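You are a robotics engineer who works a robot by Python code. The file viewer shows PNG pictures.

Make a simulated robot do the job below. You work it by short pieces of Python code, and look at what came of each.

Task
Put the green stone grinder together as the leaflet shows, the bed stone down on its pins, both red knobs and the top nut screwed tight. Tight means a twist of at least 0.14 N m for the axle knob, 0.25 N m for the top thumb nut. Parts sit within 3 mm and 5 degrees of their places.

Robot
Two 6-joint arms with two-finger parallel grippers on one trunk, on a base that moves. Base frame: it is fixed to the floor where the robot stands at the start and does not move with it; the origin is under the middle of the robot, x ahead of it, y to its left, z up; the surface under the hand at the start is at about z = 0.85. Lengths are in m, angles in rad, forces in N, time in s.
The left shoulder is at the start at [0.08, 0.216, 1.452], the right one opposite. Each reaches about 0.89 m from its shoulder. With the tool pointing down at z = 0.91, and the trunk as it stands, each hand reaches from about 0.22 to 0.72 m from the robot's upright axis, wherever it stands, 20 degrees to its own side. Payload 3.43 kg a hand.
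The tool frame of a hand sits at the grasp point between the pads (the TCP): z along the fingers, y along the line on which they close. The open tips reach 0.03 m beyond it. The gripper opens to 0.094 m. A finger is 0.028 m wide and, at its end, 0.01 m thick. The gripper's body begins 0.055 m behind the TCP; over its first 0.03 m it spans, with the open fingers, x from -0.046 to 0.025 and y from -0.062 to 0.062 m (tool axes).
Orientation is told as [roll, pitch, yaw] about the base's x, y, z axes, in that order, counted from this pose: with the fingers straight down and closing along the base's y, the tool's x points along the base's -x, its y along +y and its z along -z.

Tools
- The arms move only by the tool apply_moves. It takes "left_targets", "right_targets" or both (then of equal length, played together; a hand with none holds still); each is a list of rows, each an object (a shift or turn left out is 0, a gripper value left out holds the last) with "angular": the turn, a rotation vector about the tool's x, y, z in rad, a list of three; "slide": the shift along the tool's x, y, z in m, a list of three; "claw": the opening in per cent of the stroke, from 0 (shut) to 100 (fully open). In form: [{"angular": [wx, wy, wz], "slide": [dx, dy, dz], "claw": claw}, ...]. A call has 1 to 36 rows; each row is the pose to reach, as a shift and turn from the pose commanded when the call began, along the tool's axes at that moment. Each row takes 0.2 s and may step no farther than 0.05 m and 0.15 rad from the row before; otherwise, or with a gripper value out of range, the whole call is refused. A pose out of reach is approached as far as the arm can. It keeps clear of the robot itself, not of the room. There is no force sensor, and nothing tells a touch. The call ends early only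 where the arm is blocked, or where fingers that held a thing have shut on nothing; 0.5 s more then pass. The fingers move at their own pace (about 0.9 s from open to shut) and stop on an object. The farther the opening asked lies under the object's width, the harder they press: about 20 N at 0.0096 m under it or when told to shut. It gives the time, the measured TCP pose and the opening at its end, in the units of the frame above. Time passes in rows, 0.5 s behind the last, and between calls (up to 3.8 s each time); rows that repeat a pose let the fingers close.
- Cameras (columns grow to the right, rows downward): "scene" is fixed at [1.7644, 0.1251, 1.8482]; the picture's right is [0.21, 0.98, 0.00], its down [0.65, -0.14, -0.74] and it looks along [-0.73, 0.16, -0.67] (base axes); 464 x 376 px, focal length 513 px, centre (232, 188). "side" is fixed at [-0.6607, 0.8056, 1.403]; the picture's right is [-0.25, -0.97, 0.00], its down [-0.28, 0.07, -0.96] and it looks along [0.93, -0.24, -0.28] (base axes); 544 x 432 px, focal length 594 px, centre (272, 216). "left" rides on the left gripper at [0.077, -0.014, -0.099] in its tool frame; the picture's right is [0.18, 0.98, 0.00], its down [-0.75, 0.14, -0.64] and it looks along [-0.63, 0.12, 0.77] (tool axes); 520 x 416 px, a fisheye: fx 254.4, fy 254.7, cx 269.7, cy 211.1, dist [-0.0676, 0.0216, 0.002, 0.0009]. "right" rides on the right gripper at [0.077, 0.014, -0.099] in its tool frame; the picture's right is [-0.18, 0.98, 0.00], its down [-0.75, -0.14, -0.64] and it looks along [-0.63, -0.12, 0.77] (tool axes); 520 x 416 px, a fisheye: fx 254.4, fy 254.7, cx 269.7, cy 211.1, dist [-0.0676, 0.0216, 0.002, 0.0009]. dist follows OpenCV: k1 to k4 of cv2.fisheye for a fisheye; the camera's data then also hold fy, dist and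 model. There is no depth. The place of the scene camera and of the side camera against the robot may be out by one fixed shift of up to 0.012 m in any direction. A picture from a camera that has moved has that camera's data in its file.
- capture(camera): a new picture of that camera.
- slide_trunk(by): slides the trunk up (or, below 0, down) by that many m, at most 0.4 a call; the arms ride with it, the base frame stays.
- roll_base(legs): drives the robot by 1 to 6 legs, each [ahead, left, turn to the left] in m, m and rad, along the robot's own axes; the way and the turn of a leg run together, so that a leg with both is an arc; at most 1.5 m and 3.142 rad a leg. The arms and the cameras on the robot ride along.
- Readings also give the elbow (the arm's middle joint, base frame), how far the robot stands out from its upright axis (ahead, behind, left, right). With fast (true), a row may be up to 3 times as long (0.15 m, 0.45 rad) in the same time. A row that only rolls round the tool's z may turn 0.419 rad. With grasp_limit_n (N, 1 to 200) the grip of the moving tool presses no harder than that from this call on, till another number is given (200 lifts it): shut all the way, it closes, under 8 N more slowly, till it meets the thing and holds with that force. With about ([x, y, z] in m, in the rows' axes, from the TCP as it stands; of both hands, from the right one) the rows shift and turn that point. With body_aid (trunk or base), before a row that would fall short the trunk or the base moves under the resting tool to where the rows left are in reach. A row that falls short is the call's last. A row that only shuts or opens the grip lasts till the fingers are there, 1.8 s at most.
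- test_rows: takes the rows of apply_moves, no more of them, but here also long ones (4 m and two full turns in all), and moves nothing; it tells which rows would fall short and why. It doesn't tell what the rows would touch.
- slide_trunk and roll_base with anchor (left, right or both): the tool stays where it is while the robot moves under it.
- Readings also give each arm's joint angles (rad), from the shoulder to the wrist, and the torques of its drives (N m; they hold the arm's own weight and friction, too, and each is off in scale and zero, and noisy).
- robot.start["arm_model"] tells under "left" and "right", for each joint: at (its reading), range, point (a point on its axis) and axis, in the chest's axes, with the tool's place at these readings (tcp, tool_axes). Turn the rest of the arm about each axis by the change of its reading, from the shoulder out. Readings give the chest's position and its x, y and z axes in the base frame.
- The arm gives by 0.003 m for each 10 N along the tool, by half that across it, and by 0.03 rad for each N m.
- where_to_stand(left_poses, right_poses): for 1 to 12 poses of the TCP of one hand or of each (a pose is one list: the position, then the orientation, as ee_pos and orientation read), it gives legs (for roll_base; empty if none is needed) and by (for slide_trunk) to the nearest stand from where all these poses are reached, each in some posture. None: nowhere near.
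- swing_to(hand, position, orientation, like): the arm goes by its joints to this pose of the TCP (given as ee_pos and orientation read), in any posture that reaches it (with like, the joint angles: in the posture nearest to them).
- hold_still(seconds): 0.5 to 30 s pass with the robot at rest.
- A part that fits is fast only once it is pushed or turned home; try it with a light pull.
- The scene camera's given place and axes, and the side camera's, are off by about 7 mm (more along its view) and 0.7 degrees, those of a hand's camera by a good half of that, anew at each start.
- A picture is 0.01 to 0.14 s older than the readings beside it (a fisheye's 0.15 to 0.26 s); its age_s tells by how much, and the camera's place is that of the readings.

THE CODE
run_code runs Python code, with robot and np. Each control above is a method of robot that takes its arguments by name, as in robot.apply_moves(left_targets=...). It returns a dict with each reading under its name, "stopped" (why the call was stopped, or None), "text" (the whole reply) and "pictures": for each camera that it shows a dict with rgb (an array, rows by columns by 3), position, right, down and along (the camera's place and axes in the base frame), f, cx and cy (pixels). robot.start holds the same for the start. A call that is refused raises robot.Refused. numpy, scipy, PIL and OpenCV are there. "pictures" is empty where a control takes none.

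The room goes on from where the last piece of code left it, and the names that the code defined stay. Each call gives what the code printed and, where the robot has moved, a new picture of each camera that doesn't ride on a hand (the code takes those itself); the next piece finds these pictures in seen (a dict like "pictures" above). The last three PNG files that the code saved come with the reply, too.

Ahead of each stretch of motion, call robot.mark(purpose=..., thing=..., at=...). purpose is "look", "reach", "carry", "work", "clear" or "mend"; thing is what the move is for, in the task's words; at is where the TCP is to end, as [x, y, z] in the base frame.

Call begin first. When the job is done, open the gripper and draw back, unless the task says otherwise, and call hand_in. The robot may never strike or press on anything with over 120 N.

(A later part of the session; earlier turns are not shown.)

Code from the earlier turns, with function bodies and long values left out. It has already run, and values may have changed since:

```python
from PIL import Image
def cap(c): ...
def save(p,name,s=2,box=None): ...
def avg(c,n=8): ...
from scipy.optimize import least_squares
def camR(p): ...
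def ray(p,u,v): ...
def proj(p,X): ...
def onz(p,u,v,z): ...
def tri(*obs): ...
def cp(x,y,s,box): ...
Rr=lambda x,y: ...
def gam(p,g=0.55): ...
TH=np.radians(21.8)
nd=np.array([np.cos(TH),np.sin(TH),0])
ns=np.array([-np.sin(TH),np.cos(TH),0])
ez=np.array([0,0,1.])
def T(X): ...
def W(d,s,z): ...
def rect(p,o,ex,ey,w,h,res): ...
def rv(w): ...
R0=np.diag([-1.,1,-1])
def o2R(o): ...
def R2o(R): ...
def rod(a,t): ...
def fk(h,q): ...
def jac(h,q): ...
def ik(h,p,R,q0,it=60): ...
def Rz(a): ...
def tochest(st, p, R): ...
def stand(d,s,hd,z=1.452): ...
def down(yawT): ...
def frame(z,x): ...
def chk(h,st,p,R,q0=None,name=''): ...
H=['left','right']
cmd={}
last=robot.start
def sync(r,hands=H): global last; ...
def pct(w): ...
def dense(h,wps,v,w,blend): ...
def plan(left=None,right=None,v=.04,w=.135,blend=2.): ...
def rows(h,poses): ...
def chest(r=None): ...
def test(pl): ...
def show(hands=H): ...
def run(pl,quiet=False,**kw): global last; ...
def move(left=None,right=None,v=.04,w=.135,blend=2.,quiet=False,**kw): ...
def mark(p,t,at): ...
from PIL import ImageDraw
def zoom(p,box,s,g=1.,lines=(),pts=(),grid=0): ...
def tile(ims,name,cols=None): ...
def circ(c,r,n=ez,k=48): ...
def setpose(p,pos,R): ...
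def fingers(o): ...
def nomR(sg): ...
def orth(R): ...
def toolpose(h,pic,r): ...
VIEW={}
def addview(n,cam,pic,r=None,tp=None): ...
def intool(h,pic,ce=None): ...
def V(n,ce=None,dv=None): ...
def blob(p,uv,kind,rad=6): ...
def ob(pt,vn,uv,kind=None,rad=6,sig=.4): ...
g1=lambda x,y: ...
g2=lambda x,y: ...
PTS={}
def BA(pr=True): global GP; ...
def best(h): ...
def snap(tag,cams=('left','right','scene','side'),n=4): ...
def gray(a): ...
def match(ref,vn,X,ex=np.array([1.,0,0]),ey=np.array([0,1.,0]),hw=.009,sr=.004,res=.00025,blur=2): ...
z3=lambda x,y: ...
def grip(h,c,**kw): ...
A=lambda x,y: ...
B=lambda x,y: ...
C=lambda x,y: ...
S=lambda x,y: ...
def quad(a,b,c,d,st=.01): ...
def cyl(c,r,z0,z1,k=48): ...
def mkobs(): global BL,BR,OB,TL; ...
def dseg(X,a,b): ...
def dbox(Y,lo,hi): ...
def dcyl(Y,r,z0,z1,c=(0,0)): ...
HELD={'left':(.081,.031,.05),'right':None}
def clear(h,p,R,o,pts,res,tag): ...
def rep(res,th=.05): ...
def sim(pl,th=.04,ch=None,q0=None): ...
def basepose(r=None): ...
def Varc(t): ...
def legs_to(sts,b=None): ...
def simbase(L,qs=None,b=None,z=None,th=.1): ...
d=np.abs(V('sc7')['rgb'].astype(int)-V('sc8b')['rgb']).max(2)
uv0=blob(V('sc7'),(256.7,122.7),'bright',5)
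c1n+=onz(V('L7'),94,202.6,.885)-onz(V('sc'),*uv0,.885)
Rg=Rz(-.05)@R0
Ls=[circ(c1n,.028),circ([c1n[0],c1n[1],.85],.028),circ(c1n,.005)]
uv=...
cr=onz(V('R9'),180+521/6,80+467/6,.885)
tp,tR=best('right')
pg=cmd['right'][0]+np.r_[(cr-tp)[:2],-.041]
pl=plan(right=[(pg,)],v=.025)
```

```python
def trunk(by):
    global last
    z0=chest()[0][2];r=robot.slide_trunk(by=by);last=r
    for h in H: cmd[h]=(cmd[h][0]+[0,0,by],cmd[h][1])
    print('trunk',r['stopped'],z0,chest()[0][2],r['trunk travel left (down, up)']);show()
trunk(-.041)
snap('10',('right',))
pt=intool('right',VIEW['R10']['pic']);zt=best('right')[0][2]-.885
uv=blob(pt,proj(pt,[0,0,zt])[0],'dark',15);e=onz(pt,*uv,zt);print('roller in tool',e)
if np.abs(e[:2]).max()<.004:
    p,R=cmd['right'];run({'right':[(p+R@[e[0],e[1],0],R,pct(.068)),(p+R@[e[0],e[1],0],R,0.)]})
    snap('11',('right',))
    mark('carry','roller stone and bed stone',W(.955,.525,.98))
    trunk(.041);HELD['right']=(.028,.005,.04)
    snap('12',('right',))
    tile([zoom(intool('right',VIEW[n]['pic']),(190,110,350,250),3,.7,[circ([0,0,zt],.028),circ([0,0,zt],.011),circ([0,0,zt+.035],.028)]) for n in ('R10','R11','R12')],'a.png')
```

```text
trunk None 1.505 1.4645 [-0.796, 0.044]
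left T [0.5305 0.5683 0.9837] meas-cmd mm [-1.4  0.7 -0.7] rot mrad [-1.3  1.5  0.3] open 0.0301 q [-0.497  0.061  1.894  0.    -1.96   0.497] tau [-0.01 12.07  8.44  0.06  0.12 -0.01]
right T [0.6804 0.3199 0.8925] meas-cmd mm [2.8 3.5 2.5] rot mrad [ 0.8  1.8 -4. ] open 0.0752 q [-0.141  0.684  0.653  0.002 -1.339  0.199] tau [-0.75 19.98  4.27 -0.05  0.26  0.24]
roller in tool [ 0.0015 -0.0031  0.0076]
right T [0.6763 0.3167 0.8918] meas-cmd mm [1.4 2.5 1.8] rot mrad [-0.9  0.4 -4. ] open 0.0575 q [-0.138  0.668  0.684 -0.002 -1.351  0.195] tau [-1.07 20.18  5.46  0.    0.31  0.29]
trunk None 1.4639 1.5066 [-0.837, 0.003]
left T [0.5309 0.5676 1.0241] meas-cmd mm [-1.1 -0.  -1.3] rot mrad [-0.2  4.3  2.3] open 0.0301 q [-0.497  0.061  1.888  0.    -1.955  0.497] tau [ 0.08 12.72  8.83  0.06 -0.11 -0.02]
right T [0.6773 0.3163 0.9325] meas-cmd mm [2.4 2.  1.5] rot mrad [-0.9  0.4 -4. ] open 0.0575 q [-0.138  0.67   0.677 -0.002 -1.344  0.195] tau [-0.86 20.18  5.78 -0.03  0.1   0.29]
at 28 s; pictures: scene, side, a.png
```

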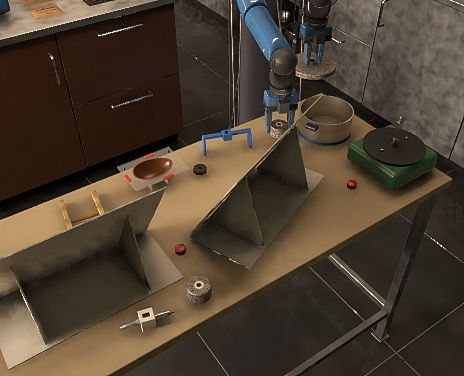

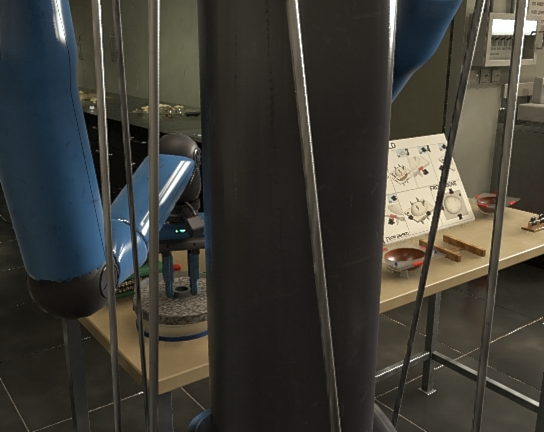

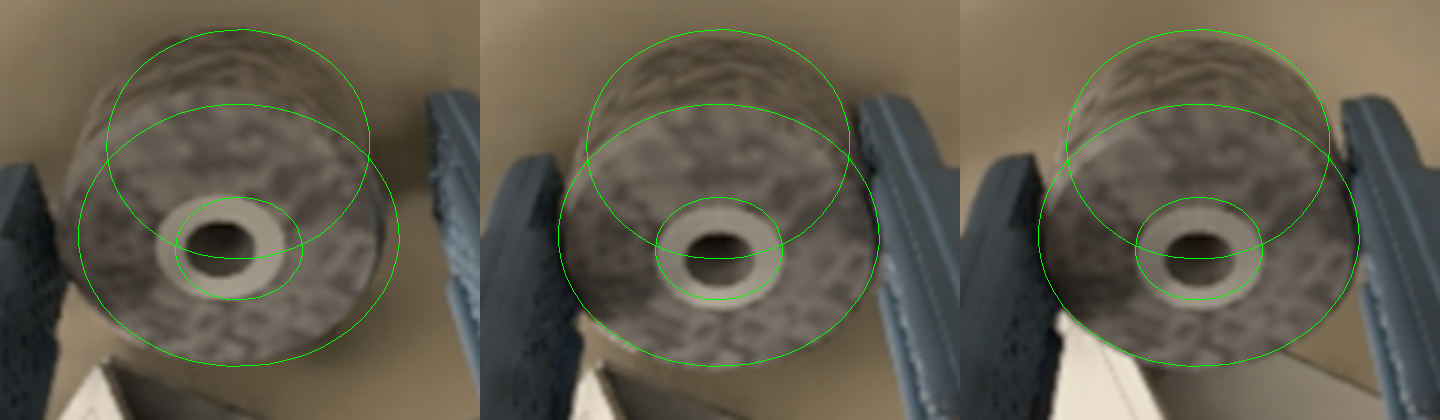

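```python
b=basepose();Rb=Rz(b[2]);o=np.r_[b[:2],0]
Rc=Rb@frame([0,np.sin(np.radians(60)),-np.cos(np.radians(60))],ez)
pl=plan(right=[(cmd['right'][0]+[-.02,-.005,.05],),(o+Rb@[.43,-.32,1.06],Rc)],v=.04);qR=sim(pl)['right'];print(robot.test_rows(right_targets=rows('right',pl['right']))['text'])
del OB['stone']
qs={'left':last['left_joint angles'],'right':qR}
stC=stand(1.45,.38,178)
simbase(legs_to([stand(.82,1.19,-90),stand(1.48,.72,-155),stC]),qs)
for z in (1.507,1.40):
    st=(*stC[:3],z);print(z)
    chk('left',st,W(.955,.525,1.09),down(135),name='stone hi')
    chk('left',st,W(1.04,-.334,.885),down(180+76),name='hub')
    chk('left',st,W(1.036,-.193,.89),down(180+45),name='roller2')
    chk('left',st,W(.895,-.165,.882),down(180+30),name='knob2')
    chk('left',st,W(.955,.525-.11,.978),frame(ns,ez),name='L side')
    chk('right',st,W(.955,.525+.12,.978),frame(-ns,ez),name='R side')
```

```text
sim right 17 rows, end q [ 0.68  0.26  1.41  0.99 -2.2   1.29] worst margin -0.2 row 16 err 0.0000 dq 0.19
clearances: []
right hand would fall short: row 10, 11, 12, 13, 14, 15, 16, 17 (row 10: joint 5 at its end (1 is at the shoulder); short by 0.018 m and 0.122 rad; no clear posture reaches the last pose from here; it does with the base -0.071 m ahead and -0.071 to the left; it does with the tool turned by [0.367, -0.192, -0.314] rad about the base axes; with body_aid the robot looks for a place from which the rows are in reach)
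legs [[-0.046, 0.9, -1.194], [0.044, 0.854, -1.134], [0.098, 0.33, -0.471]] axis-table 0.347
clearances: [(('left', 'held', 'base'), (0.045, 2.33)), (('left', 'held', 'drum'), (0.052, 0.0)), (('left', 'held', 'post'), (0.076, 1.75)), (('left', 'finger', 'base'), (0.077, 1.75))]
1.507
stone hi   left [-0.69  0.58  1.32  0.   -1.91 -0.07] err 0.0000 mar 0.10 elbow [1.19 0.32 1.22] wrist [0.96 0.53 1.3 ]
hub        left [ 1.03  0.94  0.03 -0.   -0.98  0.33] err 0.0315 mar -0.00 elbow [ 1.19 -0.1   1.32] wrist [ 1.06 -0.3   1.12]
roller2    left [ 0.87  0.42  0.96 -0.   -1.38 -0.05] err 0.0000 mar 0.63 elbow [1.24 0.03 1.19] wrist [ 1.04 -0.19  1.1 ]
knob2      left [ 0.65  0.97 -0.08 -0.   -0.9  -0.09] err 0.0173 mar -0.11 elbow [ 1.1  -0.02  1.33] wrist [ 0.92 -0.15  1.11]
L side     left [-0.07  0.36  0.63  1.63 -1.48  0.99] err 0.0000 mar 0.52 elbow [1.2  0.18 1.18] wrist [0.95 0.21 0.98]
R side     right [ 0.5   0.72  0.05  1.13 -1.96  0.68] err 0.0395 mar 0.02 elbow [1.15 0.74 1.26] wrist [0.98 0.84 1.01]
1.4
stone hi   left [-0.69  0.69  1.48  0.   -2.18 -0.07] err 0.0000 mar -0.17 elbow [1.17 0.34 1.15] wrist [0.96 0.53 1.3 ]
hub        left [ 1.03  0.81  0.59 -0.   -1.41  0.33] err 0.0000 mar 0.56 elbow [ 1.21 -0.08  1.18] wrist [ 1.04 -0.33  1.09]
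roller2    left [ 0.87  0.38  1.37 -0.   -1.74 -0.05] err 0.0000 mar 0.26 elbow [1.25 0.04 1.08] wrist [ 1.04 -0.19  1.1 ]
knob2      left [ 0.65  0.69  0.82 -0.   -1.51 -0.09] err 0.0000 mar 0.50 elbow [1.15 0.02 1.14] wrist [ 0.9  -0.16  1.09]
L side     left [-0.07  0.17  1.29  1.58 -1.47  1.46] err 0.0000 mar 0.54 elbow [1.26 0.18 1.05] wrist [0.95 0.21 0.98]
R side     right [ 0.5   0.46  0.87  1.43 -2.09  1.29] err 0.0000 mar -0.08 elbow [1.21 0.7  1.09] wrist [0.95 0.85 0.98]
at 28 s; pictures: scene, side
```

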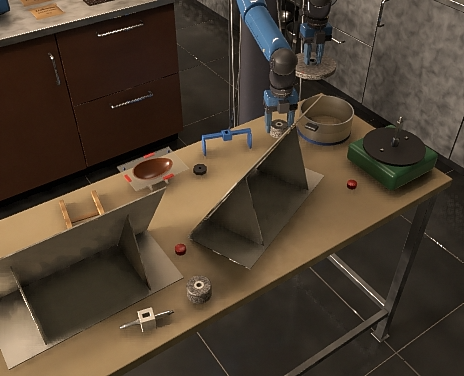

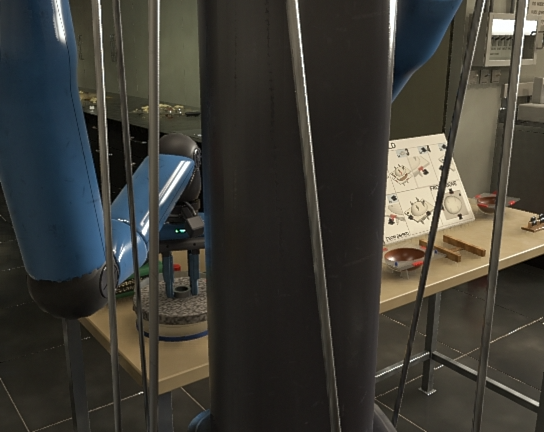

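```python
req=[('left',W(1.04,-.334,.885),down(256),[1,.8,0,.6,0,-1.4,.3]),('left',W(.895,-.165,.882),down(210),[.6,.7,0,.8,0,-1.5,0]),('left',W(.955,.395,.978),frame(ns,ez),[0,.2,0,1.3,1.6,-1.5,1.4]),
('right',W(.955,.665,.978),frame(-ns,ez),[.5,.5,0,.9,1.4,-2,1.3]),('right',W(.958,.365,.882),down(180),[-.5,.3,0,1.3,0,-1.6,.5])]
out=[]
for d in (1.43,1.46,1.49):
  for s in (.38,.42,.46):
    for hd in (160,168,176):
      for z in (1.30,1.35,1.40):
        st=stand(d,s,hd,z);m=[]
        for h,p,R,q0 in req:
            q,e,mar=ik(h,*tochest(st,p,R),q0,15);m.append(-1 if e>1e-3 else min(mar,q[3]-.45))
        out.append((round(min(m),2),d,s,hd,z,np.round(m,2)))
for x in sorted(out,key=lambda x:-x[0])[:10]:print(x)
a=np.radians(28);t=np.radians(60)
Rc=Rb@frame([np.sin(t)*np.sin(a),np.sin(t)*np.cos(a),-np.cos(t)],ez)
pl=plan(right=[(cmd['right'][0]+[-.02,-.005,.05],),(o+Rb@[.42,-.26,1.06],Rc)],v=.04);qR=sim(pl)['right'];print(robot.test_rows(right_targets=rows('right',pl['right']))['text'])
```

```text
(np.float64(0.02), 1.46, 0.42, 160, 1.3, array([0.13, 0.21, 0.29, 0.02, 0.19]))
(np.float64(0.01), 1.43, 0.42, 160, 1.35, array([0.01, 0.3 , 0.27, 0.01, 0.26]))
(np.float64(0.0), 1.43, 0.42, 160, 1.3, array([0.29, 0.15, 0.28, 0.  , 0.12]))
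(np.float64(-0.0), 1.46, 0.42, 168, 1.3, array([ 0.21,  0.23,  0.35, -0.  ,  0.11]))
(np.float64(-0.01), 1.46, 0.38, 160, 1.35, array([ 0.33,  0.28,  0.4 , -0.01,  0.28]))
(np.float64(-0.01), 1.49, 0.38, 160, 1.3, array([ 0.32,  0.2 ,  0.4 , -0.01,  0.21]))
(np.float64(-0.02), 1.49, 0.38, 168, 1.35, array([ 0.22,  0.38,  0.45, -0.02,  0.27]))
(np.float64(-0.03), 1.43, 0.42, 168, 1.3, array([ 0.33,  0.16,  0.34, -0.03,  0.06]))
(np.float64(-0.03), 1.43, 0.42, 168, 1.35, array([ 0.13,  0.31,  0.34, -0.03,  0.2 ]))
(np.float64(-0.04), 1.46, 0.38, 160, 1.3, array([ 0.26,  0.14,  0.4 , -0.04,  0.14]))
sim right 20 rows, end q [ 0.66 -0.08  1.83  1.07 -1.81  1.64] worst margin 0.12 row 10 err 0.0000 dq 0.19
clearances: []
every row is in reach
at 28 s; pictures: scene, side
```

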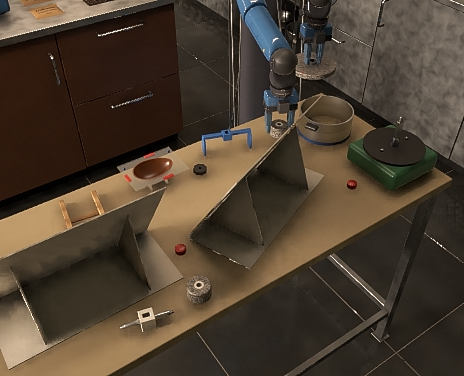

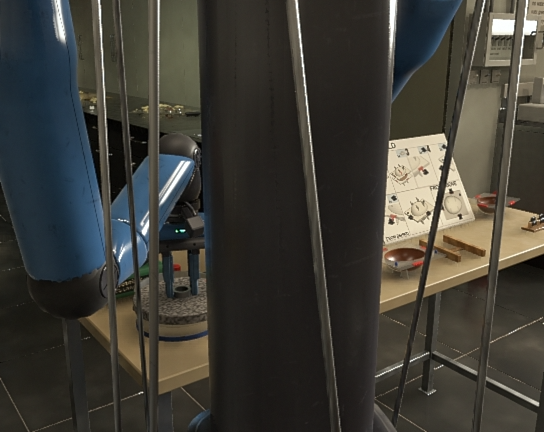

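```python
stC=stand(1.47,.27,160,1.507)
chk('left',stC,W(.955,.525,1.09),down(135),name='stone hi');chk('left',stC,W(.955,.525,.975),down(135),name='stone lo');chk('left',stC,W(1.04,-.334,.885),down(256),name='hub')
run(pl)
L=legs_to([stand(.82,1.19,-90),stand(1.50,.74,-155),stC])
simbase(L)
```

```text
stone hi   left [-0.52  0.65  1.2   0.   -1.85  0.08] err 0.0000 mar 0.15 elbow [1.16 0.28 1.24] wrist [0.96 0.52 1.3 ]
stone lo   left [-0.52  0.66  0.82  0.   -1.49  0.08] err 0.0000 mar 0.52 elbow [1.16 0.29 1.24] wrist [0.96 0.52 1.18]
hub        left [ 1.34  0.54  0.74 -0.   -1.28  0.34] err 0.0000 mar 0.53 elbow [ 1.2  -0.09  1.22] wrist [ 1.04 -0.33  1.09]
right T [0.4401 0.2835 1.0614] meas-cmd mm [1.9 1.9 1.4] rot mrad [-1.4 -2.2 -1.2] open 0.0575 q [ 0.654 -0.086  1.841  1.072 -1.803  1.649] tau [-0.16  8.01  5.5   1.36  0.37  0.29]
legs [[-0.044, 0.901, -1.194], [0.015, 0.861, -1.134], [0.052, 0.48, -0.785]] axis-table 0.357
clearances: [(('left', 'held', 'base'), (0.048, 1.79)), (('left', 'held', 'drum'), (0.053, 0.0)), (('left', 'finger', 'base'), (0.082, 3.0)), (('left', 'held', 'post'), (0.097, 1.79))]
at 32 s; pictures: scene, side
```

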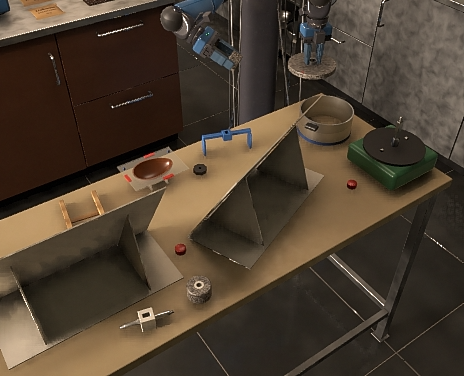

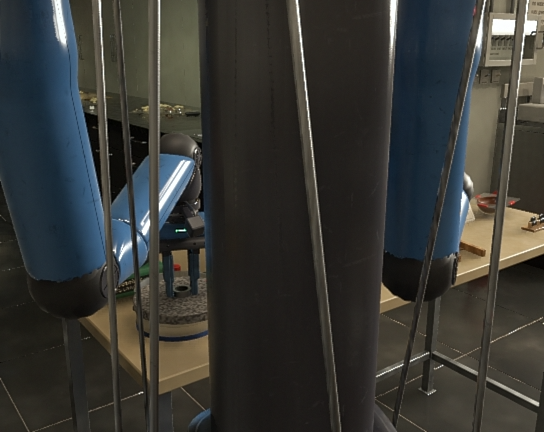

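```python
snap('13')
for uv in [(815,510),(820,540),(890,490),(730,545),(960,200),(935,340)]: print(uv,T(onz(V('L7'),uv[0]/2,uv[1]/2,0)))
for uv in [(1110,705),(1145,690)]: print(uv,T(onz(V('R8'),uv[0]/2.4,uv[1]/2.4,0)))
ims=[]
for n in ['L7','R7','R8','R13','sd','sc']:
    im=Image.fromarray(rect(gam(V(n),.6),W(3,2.2,0),-ns,-nd,3.,3.5,.007));d=ImageDraw.Draw(im)
    for dd,ss in [(.14,.68),(.42,1.05),(.82,1.19),(1.22,1.07),(1.5,.74),(1.55,.5),(1.47,.27)]:
        x,y=(2.2-ss)/.007,(3-dd)/.007;d.ellipse([x-52,y-52,x+52,y+52],outline=(0,255,0))
    ims.append(im)
tile(ims,'a.png',3);zoom(V('R13'),(0,0,520,416),2,.7).save('b.png')
tile([zoom(V('L7'),(380,180,520,400),4,.7).rotate(180),zoom(V('R8'),(400,220,520,400),5,.7).rotate(180)],'c.png')
```

```text
(815, 510) [2.0276 1.4034 0.    ]
(820, 540) [2.2617 1.4885 0.    ]
(890, 490) [2.0189 1.7916 0.    ]
(730, 545) [2.145  1.0415 0.    ]
(960, 200) [0.7852 1.7651 0.    ]
(935, 340) [1.2763 1.7642 0.    ]
(1110, 705) [3.7541 0.5181 0.    ]
(1145, 690) [3.8769 0.7417 0.    ]
at 32 s; pictures: a.png, b.png, c.png
```

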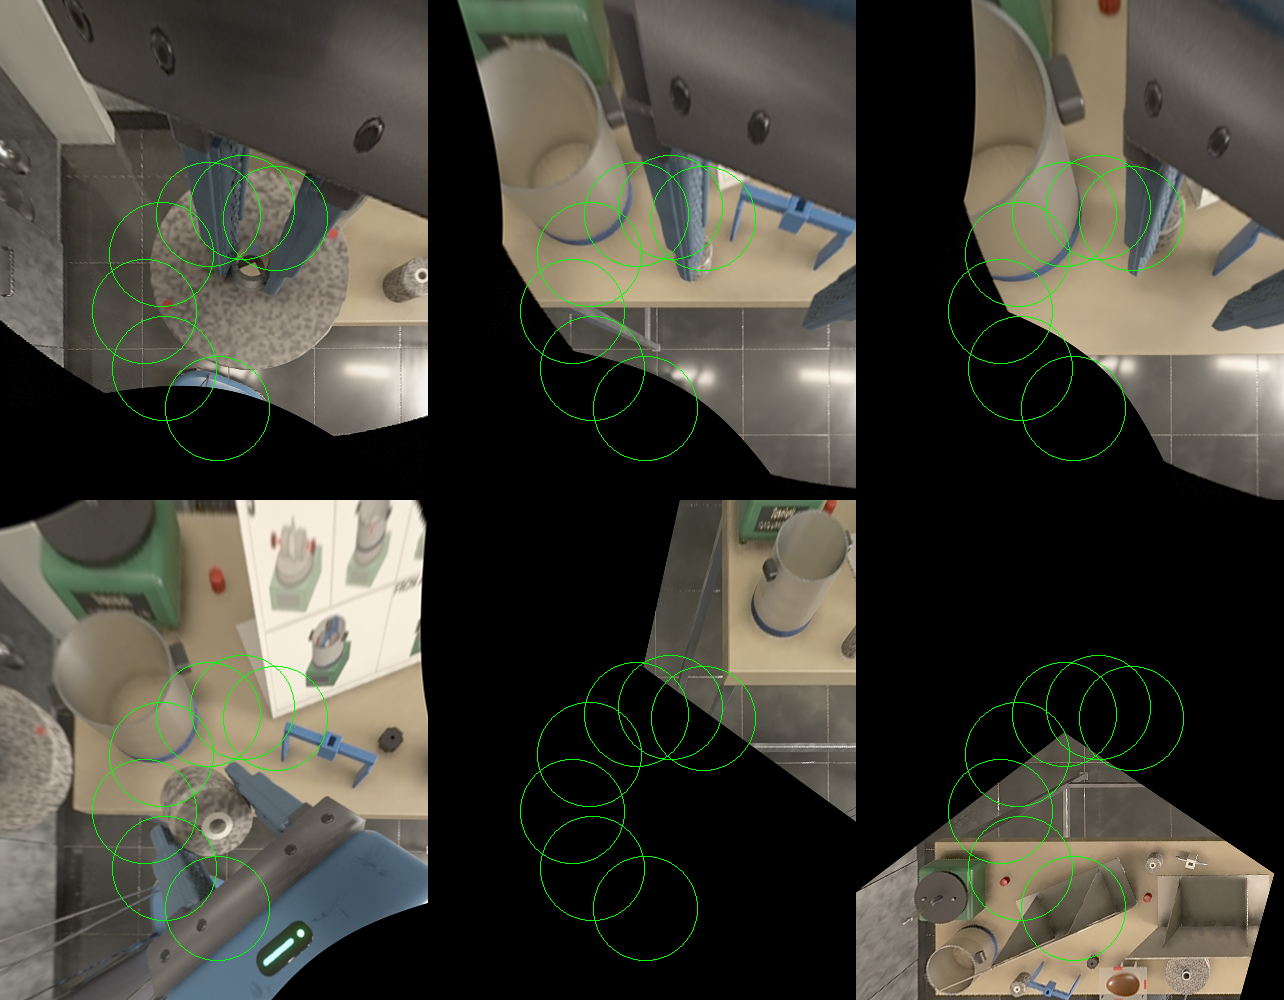

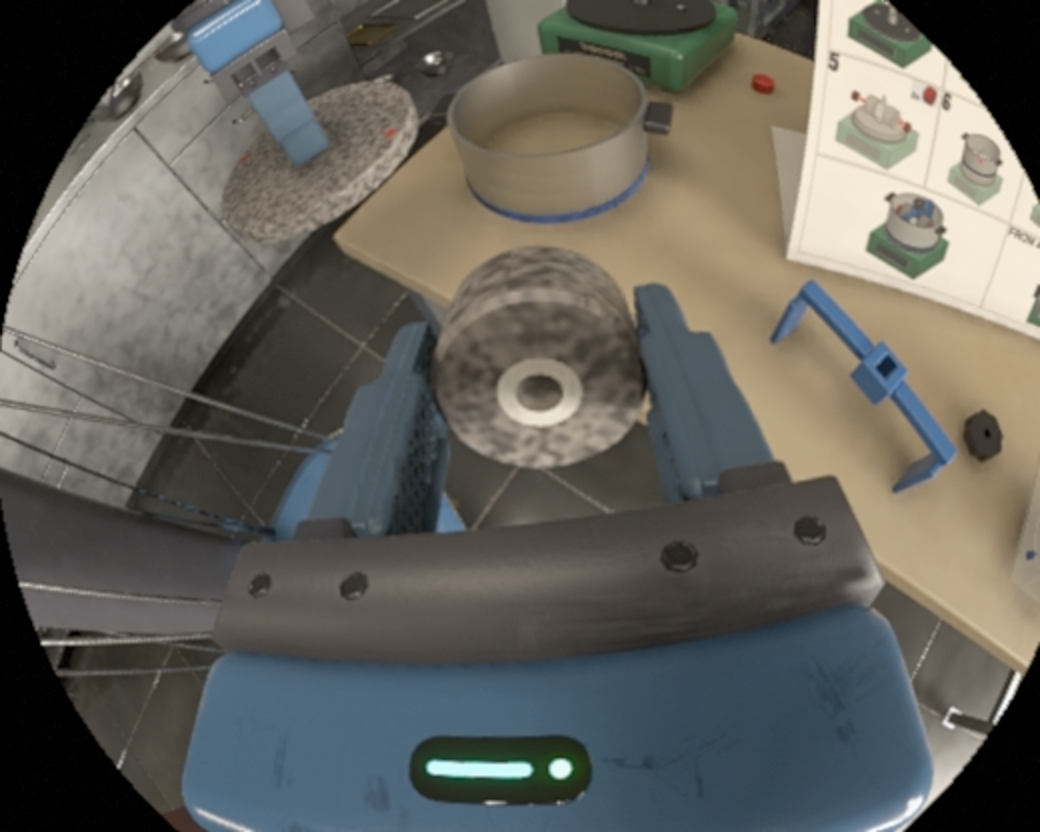

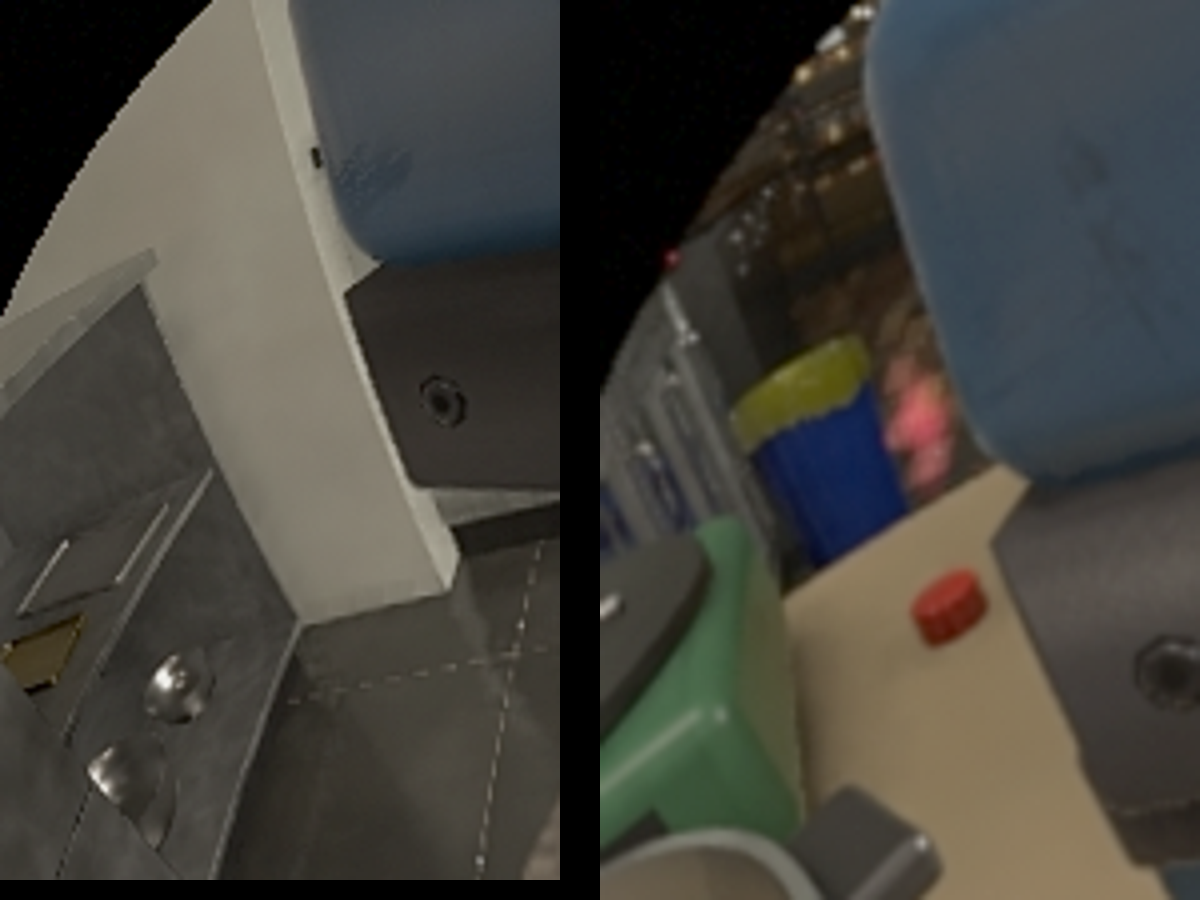

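```python
def roll(sts):
    r=robot.roll_base(legs=legs_to(sts));sync(r);b=basepose();print('roll',r['stopped'],T([b[0],b[1],0]),np.degrees(b[2]-TH),r['left_opening'],r['right_opening']);return r
roll([stand(.82,1.19,-90)])
snap('14')
ps=[PTS[n] for n in ['posttop','pin1','pin2','tcorner']]
zoom(V('L14'),(0,0,520,416),2,.7,pts=ps).save('a.png');zoom(V('R14'),(0,0,520,416),2,.7,pts=ps).save('b.png')
```

```text
roll None [0.8211 1.1792 0.    ] -91.30632097606806 0.0301 0.0575
at 37 s; pictures: scene, side, a.png, b.png
```

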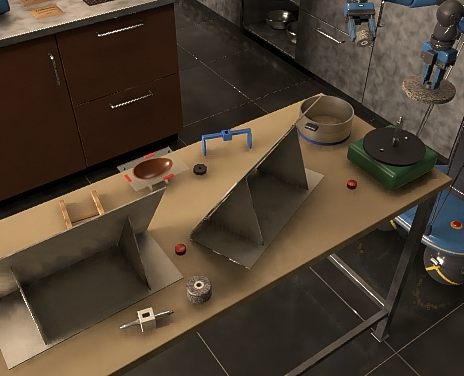

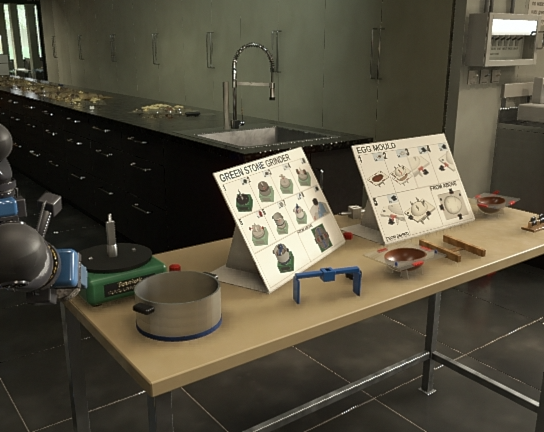

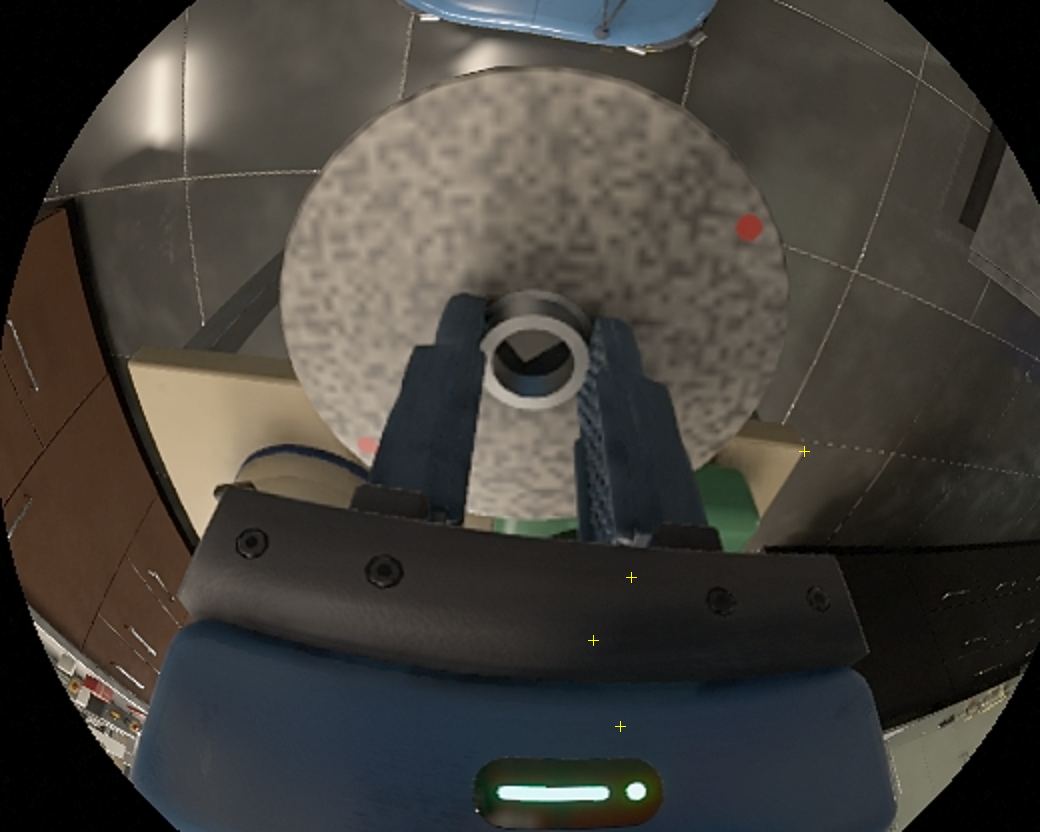

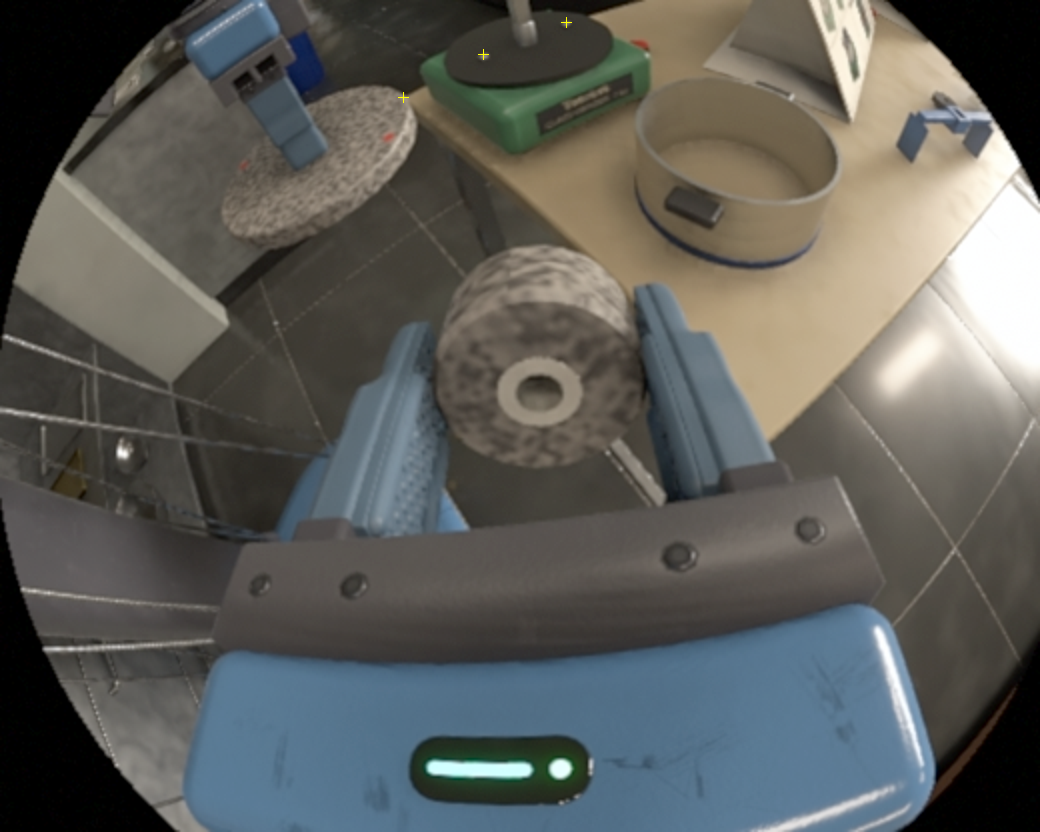

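```python
print(T(onz(V('L14'),480,110,0)),T(onz(V('L14'),382,275,0)))
sts=[stand(1.50,.74,-155),stC];simbase(legs_to(sts))
roll(sts)
snap('15')
zoom(V('L15'),(0,0,520,416),2,.7,pts=ps).save('a.png');zoom(V('R15'),(0,0,520,416),2,.7,pts=ps).save('b.png')
zoom(V('R15'),(180,0,380,150),7,.7).save('c.png')
```

```text
[2.0971 0.903  0.    ] [ 2.04   -0.5905  0.    ]
legs [[-0.004, 0.852, -1.112], [0.052, 0.48, -0.785]] axis-table 0.367
clearances: [(('left', 'held', 'base'), (0.045, 0.67)), (('left', 'finger', 'base'), (0.08, 0.75)), (('left', 'held', 'post'), (0.092, 0.75))]
roll None [1.4717 0.2896 0.    ] -198.0732017371025 0.0301 0.0575
at 45 s; pictures: scene, side, a.png, b.png, c.png
```

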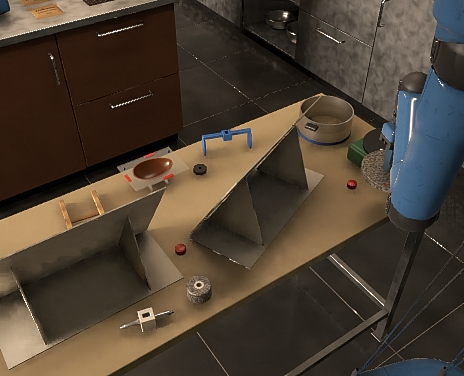

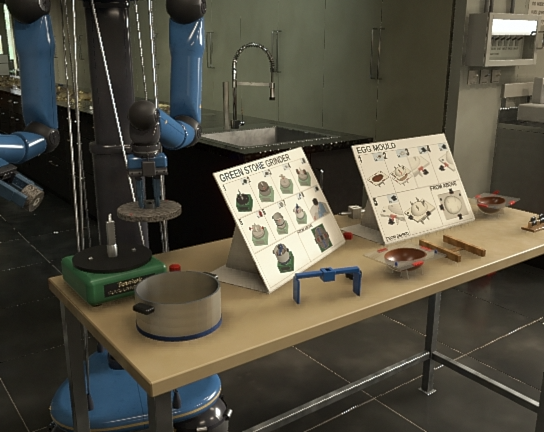

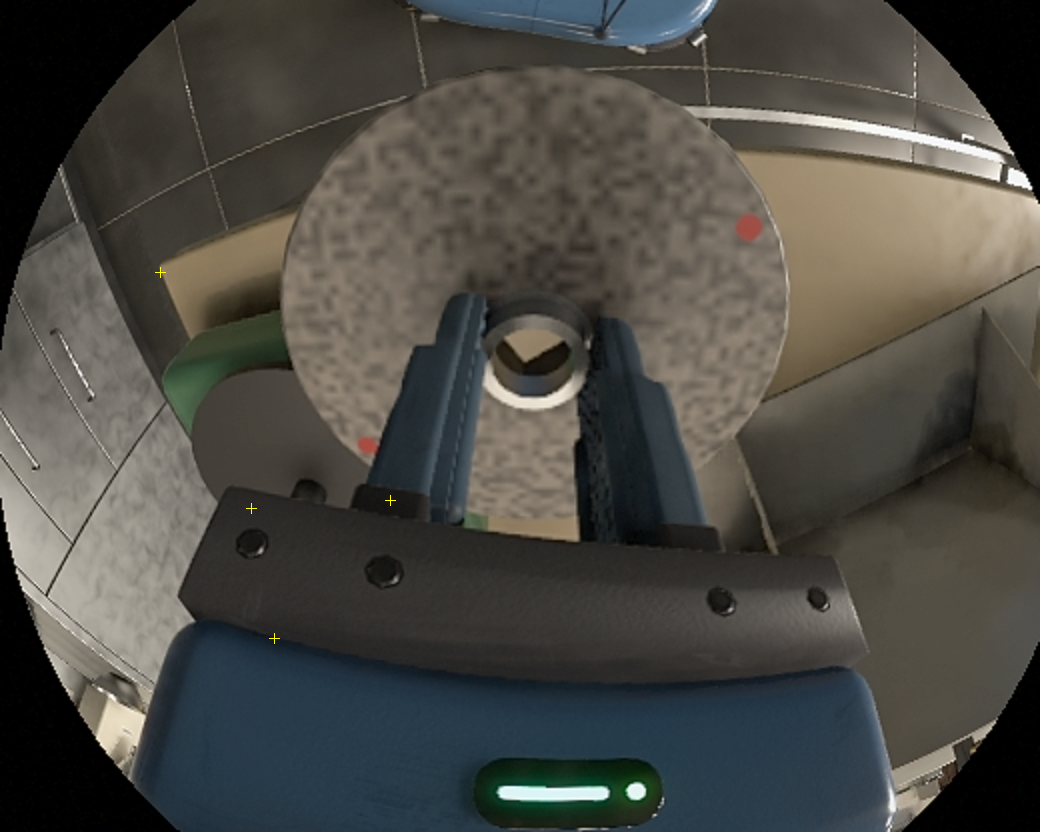

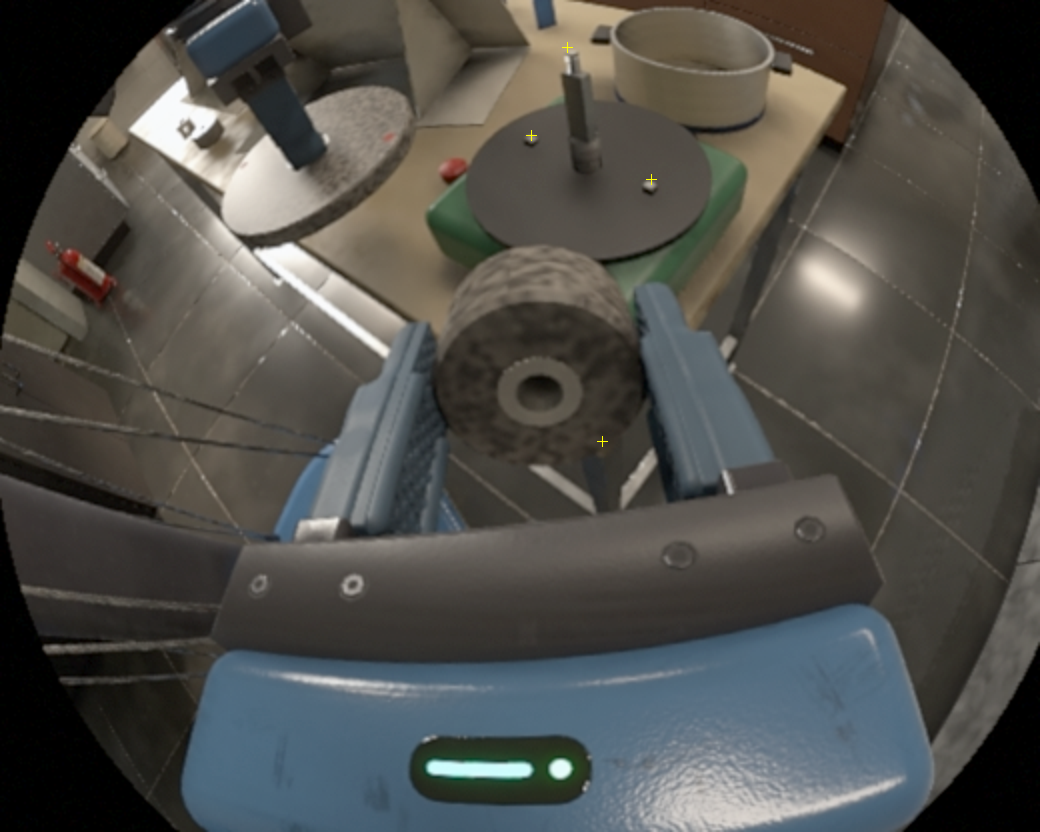

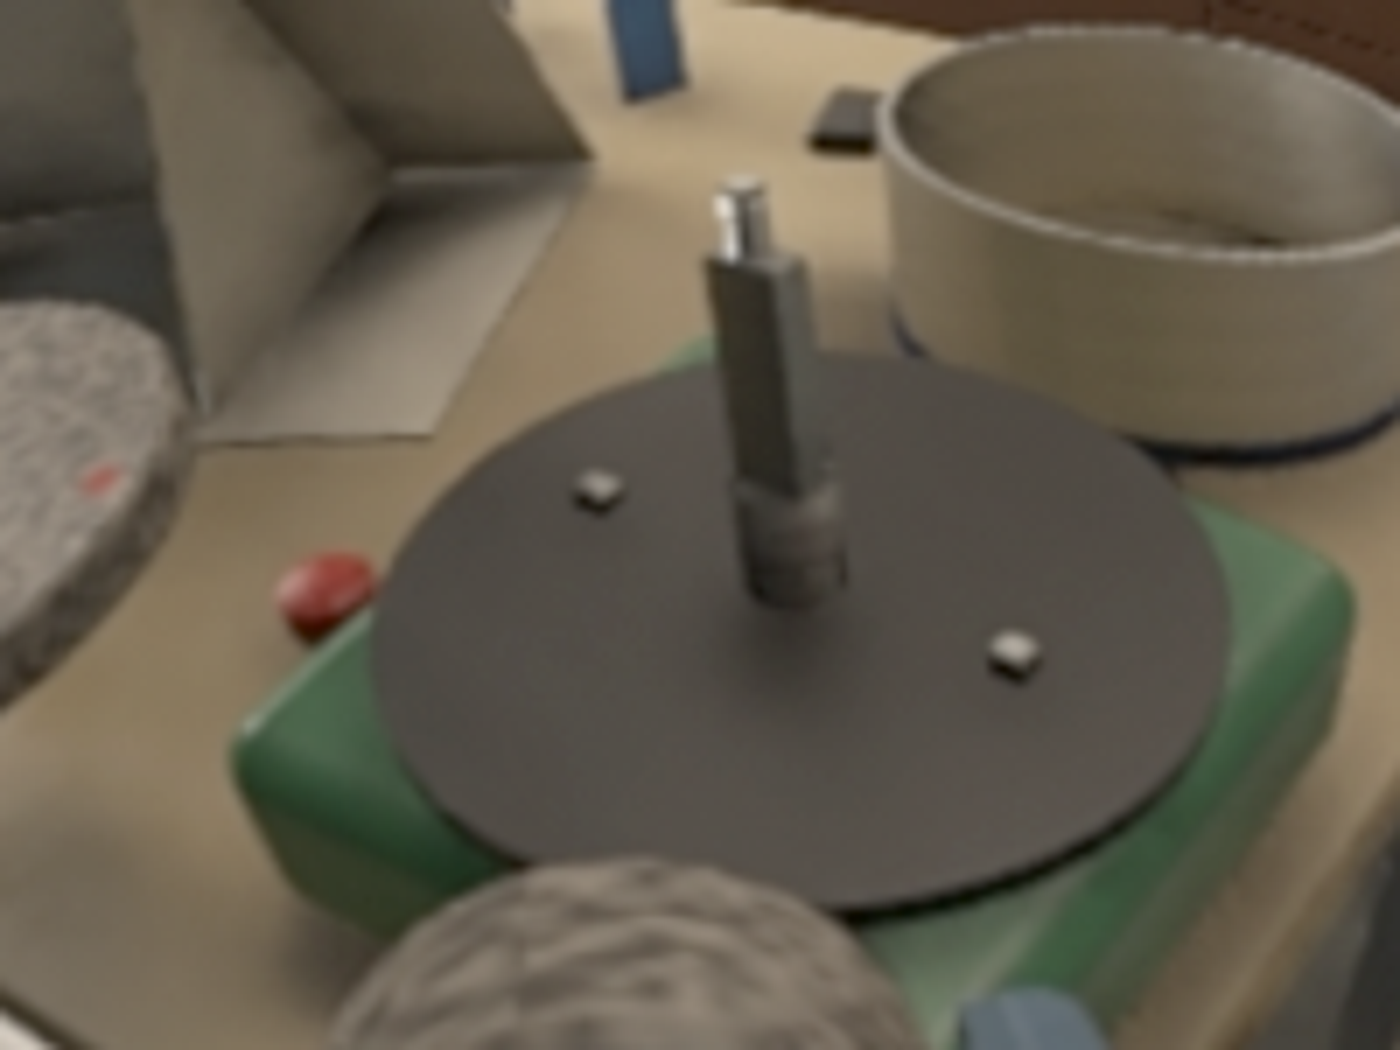

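```python
from scipy.ndimage import map_coordinates,gaussian_filter1d
def edges(p,X,N,rng=3.,sign=0):
    uv=proj(p,X);out=[];a=p['rgb'].astype(float)**.6
    tg=np.gradient(uv,axis=0);n=np.c_[-tg[:,1],tg[:,0]];n/=np.linalg.norm(n,axis=1)[:,None]
    if N is not None: n*=np.sign(((proj(p,X+1e-3*N)-uv)*n).sum(1))[:,None]
    t=np.arange(-rng-1,rng+1.01,.1);st=[]
    for c,m in zip(uv,n):
        q=c+t[:,None]*m-.5;g=np.array([gaussian_filter1d(map_coordinates(a[...,k],[q[:,1],q[:,0]],order=1),5,order=1) for k in range(3)])
        g=np.linalg.norm(g,axis=0) if sign==0 else sign*g.sum(0)
        i=g[10:-10].argmax()+10;out.append(c+t[i]*m);st.append(g[i])
    return np.array(out),np.array(st)
def onplane(p,u,v,c,n): o,d=ray(p,u,v);return o+d*((np.array(c)-o)@n)/(d@n)
def fitcirc(p,c,r,n=ez,keep=None,rng=3.,sign=0,fixr=False,k=90,pr=True):
    c=np.array(c,float);n=np.array(n,float);a=np.cross(n,[.3,.5,.81]);a/=np.linalg.norm(a);b=np.cross(n,a)
    for rg in (rng,min(rng,1.5)):
        X=circ(c,r,n,k);uv,st=edges(p,X,(X-c)/r,rg,sign);m=np.array([keep(*q) for q in uv]) if keep else np.ones(len(uv),bool)
        Y=np.array([onplane(p,*q,c,n) for q in uv[m]])-c;Y=np.c_[Y@a,Y@b]
        s=least_squares(lambda x:np.linalg.norm(Y-x[:2],axis=1)-(r if fixr else x[2]),[0,0,r],loss='cauchy',f_scale=.0003);c=c+s.x[0]*a+s.x[1]*b;r=r if fixr else s.x[2]
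    if pr: print('  circle',c,'T',T(c),'r %.4f'%r,'n',m.sum(),'med res %.2f mm'%(1e3*np.median(np.abs(s.fun))))
    return c,r
G=W(.955,.526,.929)
cR,_=fitcirc(V('R15'),G,.087,keep=lambda u,v:not(255<u<302 and v>115) and not(280<u<300 and v<60))
cL,_=fitcirc(V('L15'),G,.087,keep=lambda u,v:u<143 and v<245,rng=4,k=200)
c14,_=fitcirc(V('R14'),G,.087,keep=lambda u,v:True)
csc,_=fitcirc(V('sc'),G,.087)
Ls=[circ(cR,.087)]
tile([zoom(V('L15'),(70,120,190,260),5,.7,Ls),zoom(V('R14'),(200,0,340,80),6,.7,Ls)],'a.png')
tile([zoom(V('R15'),(255,15,335,105),10,.7),zoom(V('sd15'),(80,205,140,270),12,.7)],'b.png')
pt=intool('left',VIEW['L15']['pic'])
print('stone in tool');fitcirc(pt,[0,0,.022],.011,rng=2);fitcirc(intool('left',VIEW['L14']['pic']),[0,0,.022],.011,rng=2,sign=1)
fitcirc(pt,[0,0,.033],.080,keep=lambda u,v:v<225 or 238<u<285)
print('stone on table');fitcirc(V('L3'),PTS['collar'],.011,rng=2);fitcirc(V('L3'),PTS['collar']-[0,0,.011],.08,keep=lambda u,v:v<190 or 222<u<300)
dA=onz(pt,*blob(pt,(374.5,114),'red',11),.0315);dB=onz(pt,*blob(pt,(184,223),'red',7),.0315);print(dA,dB,np.linalg.norm(dA-dB),np.linalg.norm(PTS['dotA']-PTS['dotB']))
```

```text
circle [0.6915 0.8467 0.929 ] T [0.9565 0.5294 0.929 ] r 0.0897 n 76 med res 0.32 mm
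  circle [0.6927 0.8466 0.929 ] T [0.9576 0.5288 0.929 ] r 0.0898 n 54 med res 0.15 mm
  circle [0.6888 0.8445 0.929 ] T [0.9531 0.5283 0.929 ] r 0.0912 n 91 med res 1.06 mm
  circle [0.6881 0.8452 0.929 ] T [0.9528 0.5292 0.929 ] r 0.0902 n 91 med res 0.51 mm
stone in tool
  circle [-0.0009 -0.0001  0.022 ] T [-0.0008  0.0003  0.022 ] r 0.0115 n 91 med res 0.12 mm
  circle [-0.001  0.     0.022] T [-0.0009  0.0004  0.022 ] r 0.0115 n 91 med res 0.07 mm
  circle [-0.0005  0.0002  0.033 ] T [-0.0004  0.0004  0.033 ] r 0.0808 n 68 med res 0.28 mm
stone on table
  circle [ 0.72   -0.0565  0.8975] T [ 0.6476 -0.3199  0.8975] r 0.0113 n 91 med res 0.13 mm
  circle [ 0.7199 -0.0561  0.8865] T [ 0.6476 -0.3195  0.8865] r 0.0796 n 67 med res 0.25 mm
[0.0506 0.0508 0.0315] [-0.051  -0.0512  0.0315] 0.1439662085298525 0.14403981542737762
at 45 s; pictures: a.png, b.png
```

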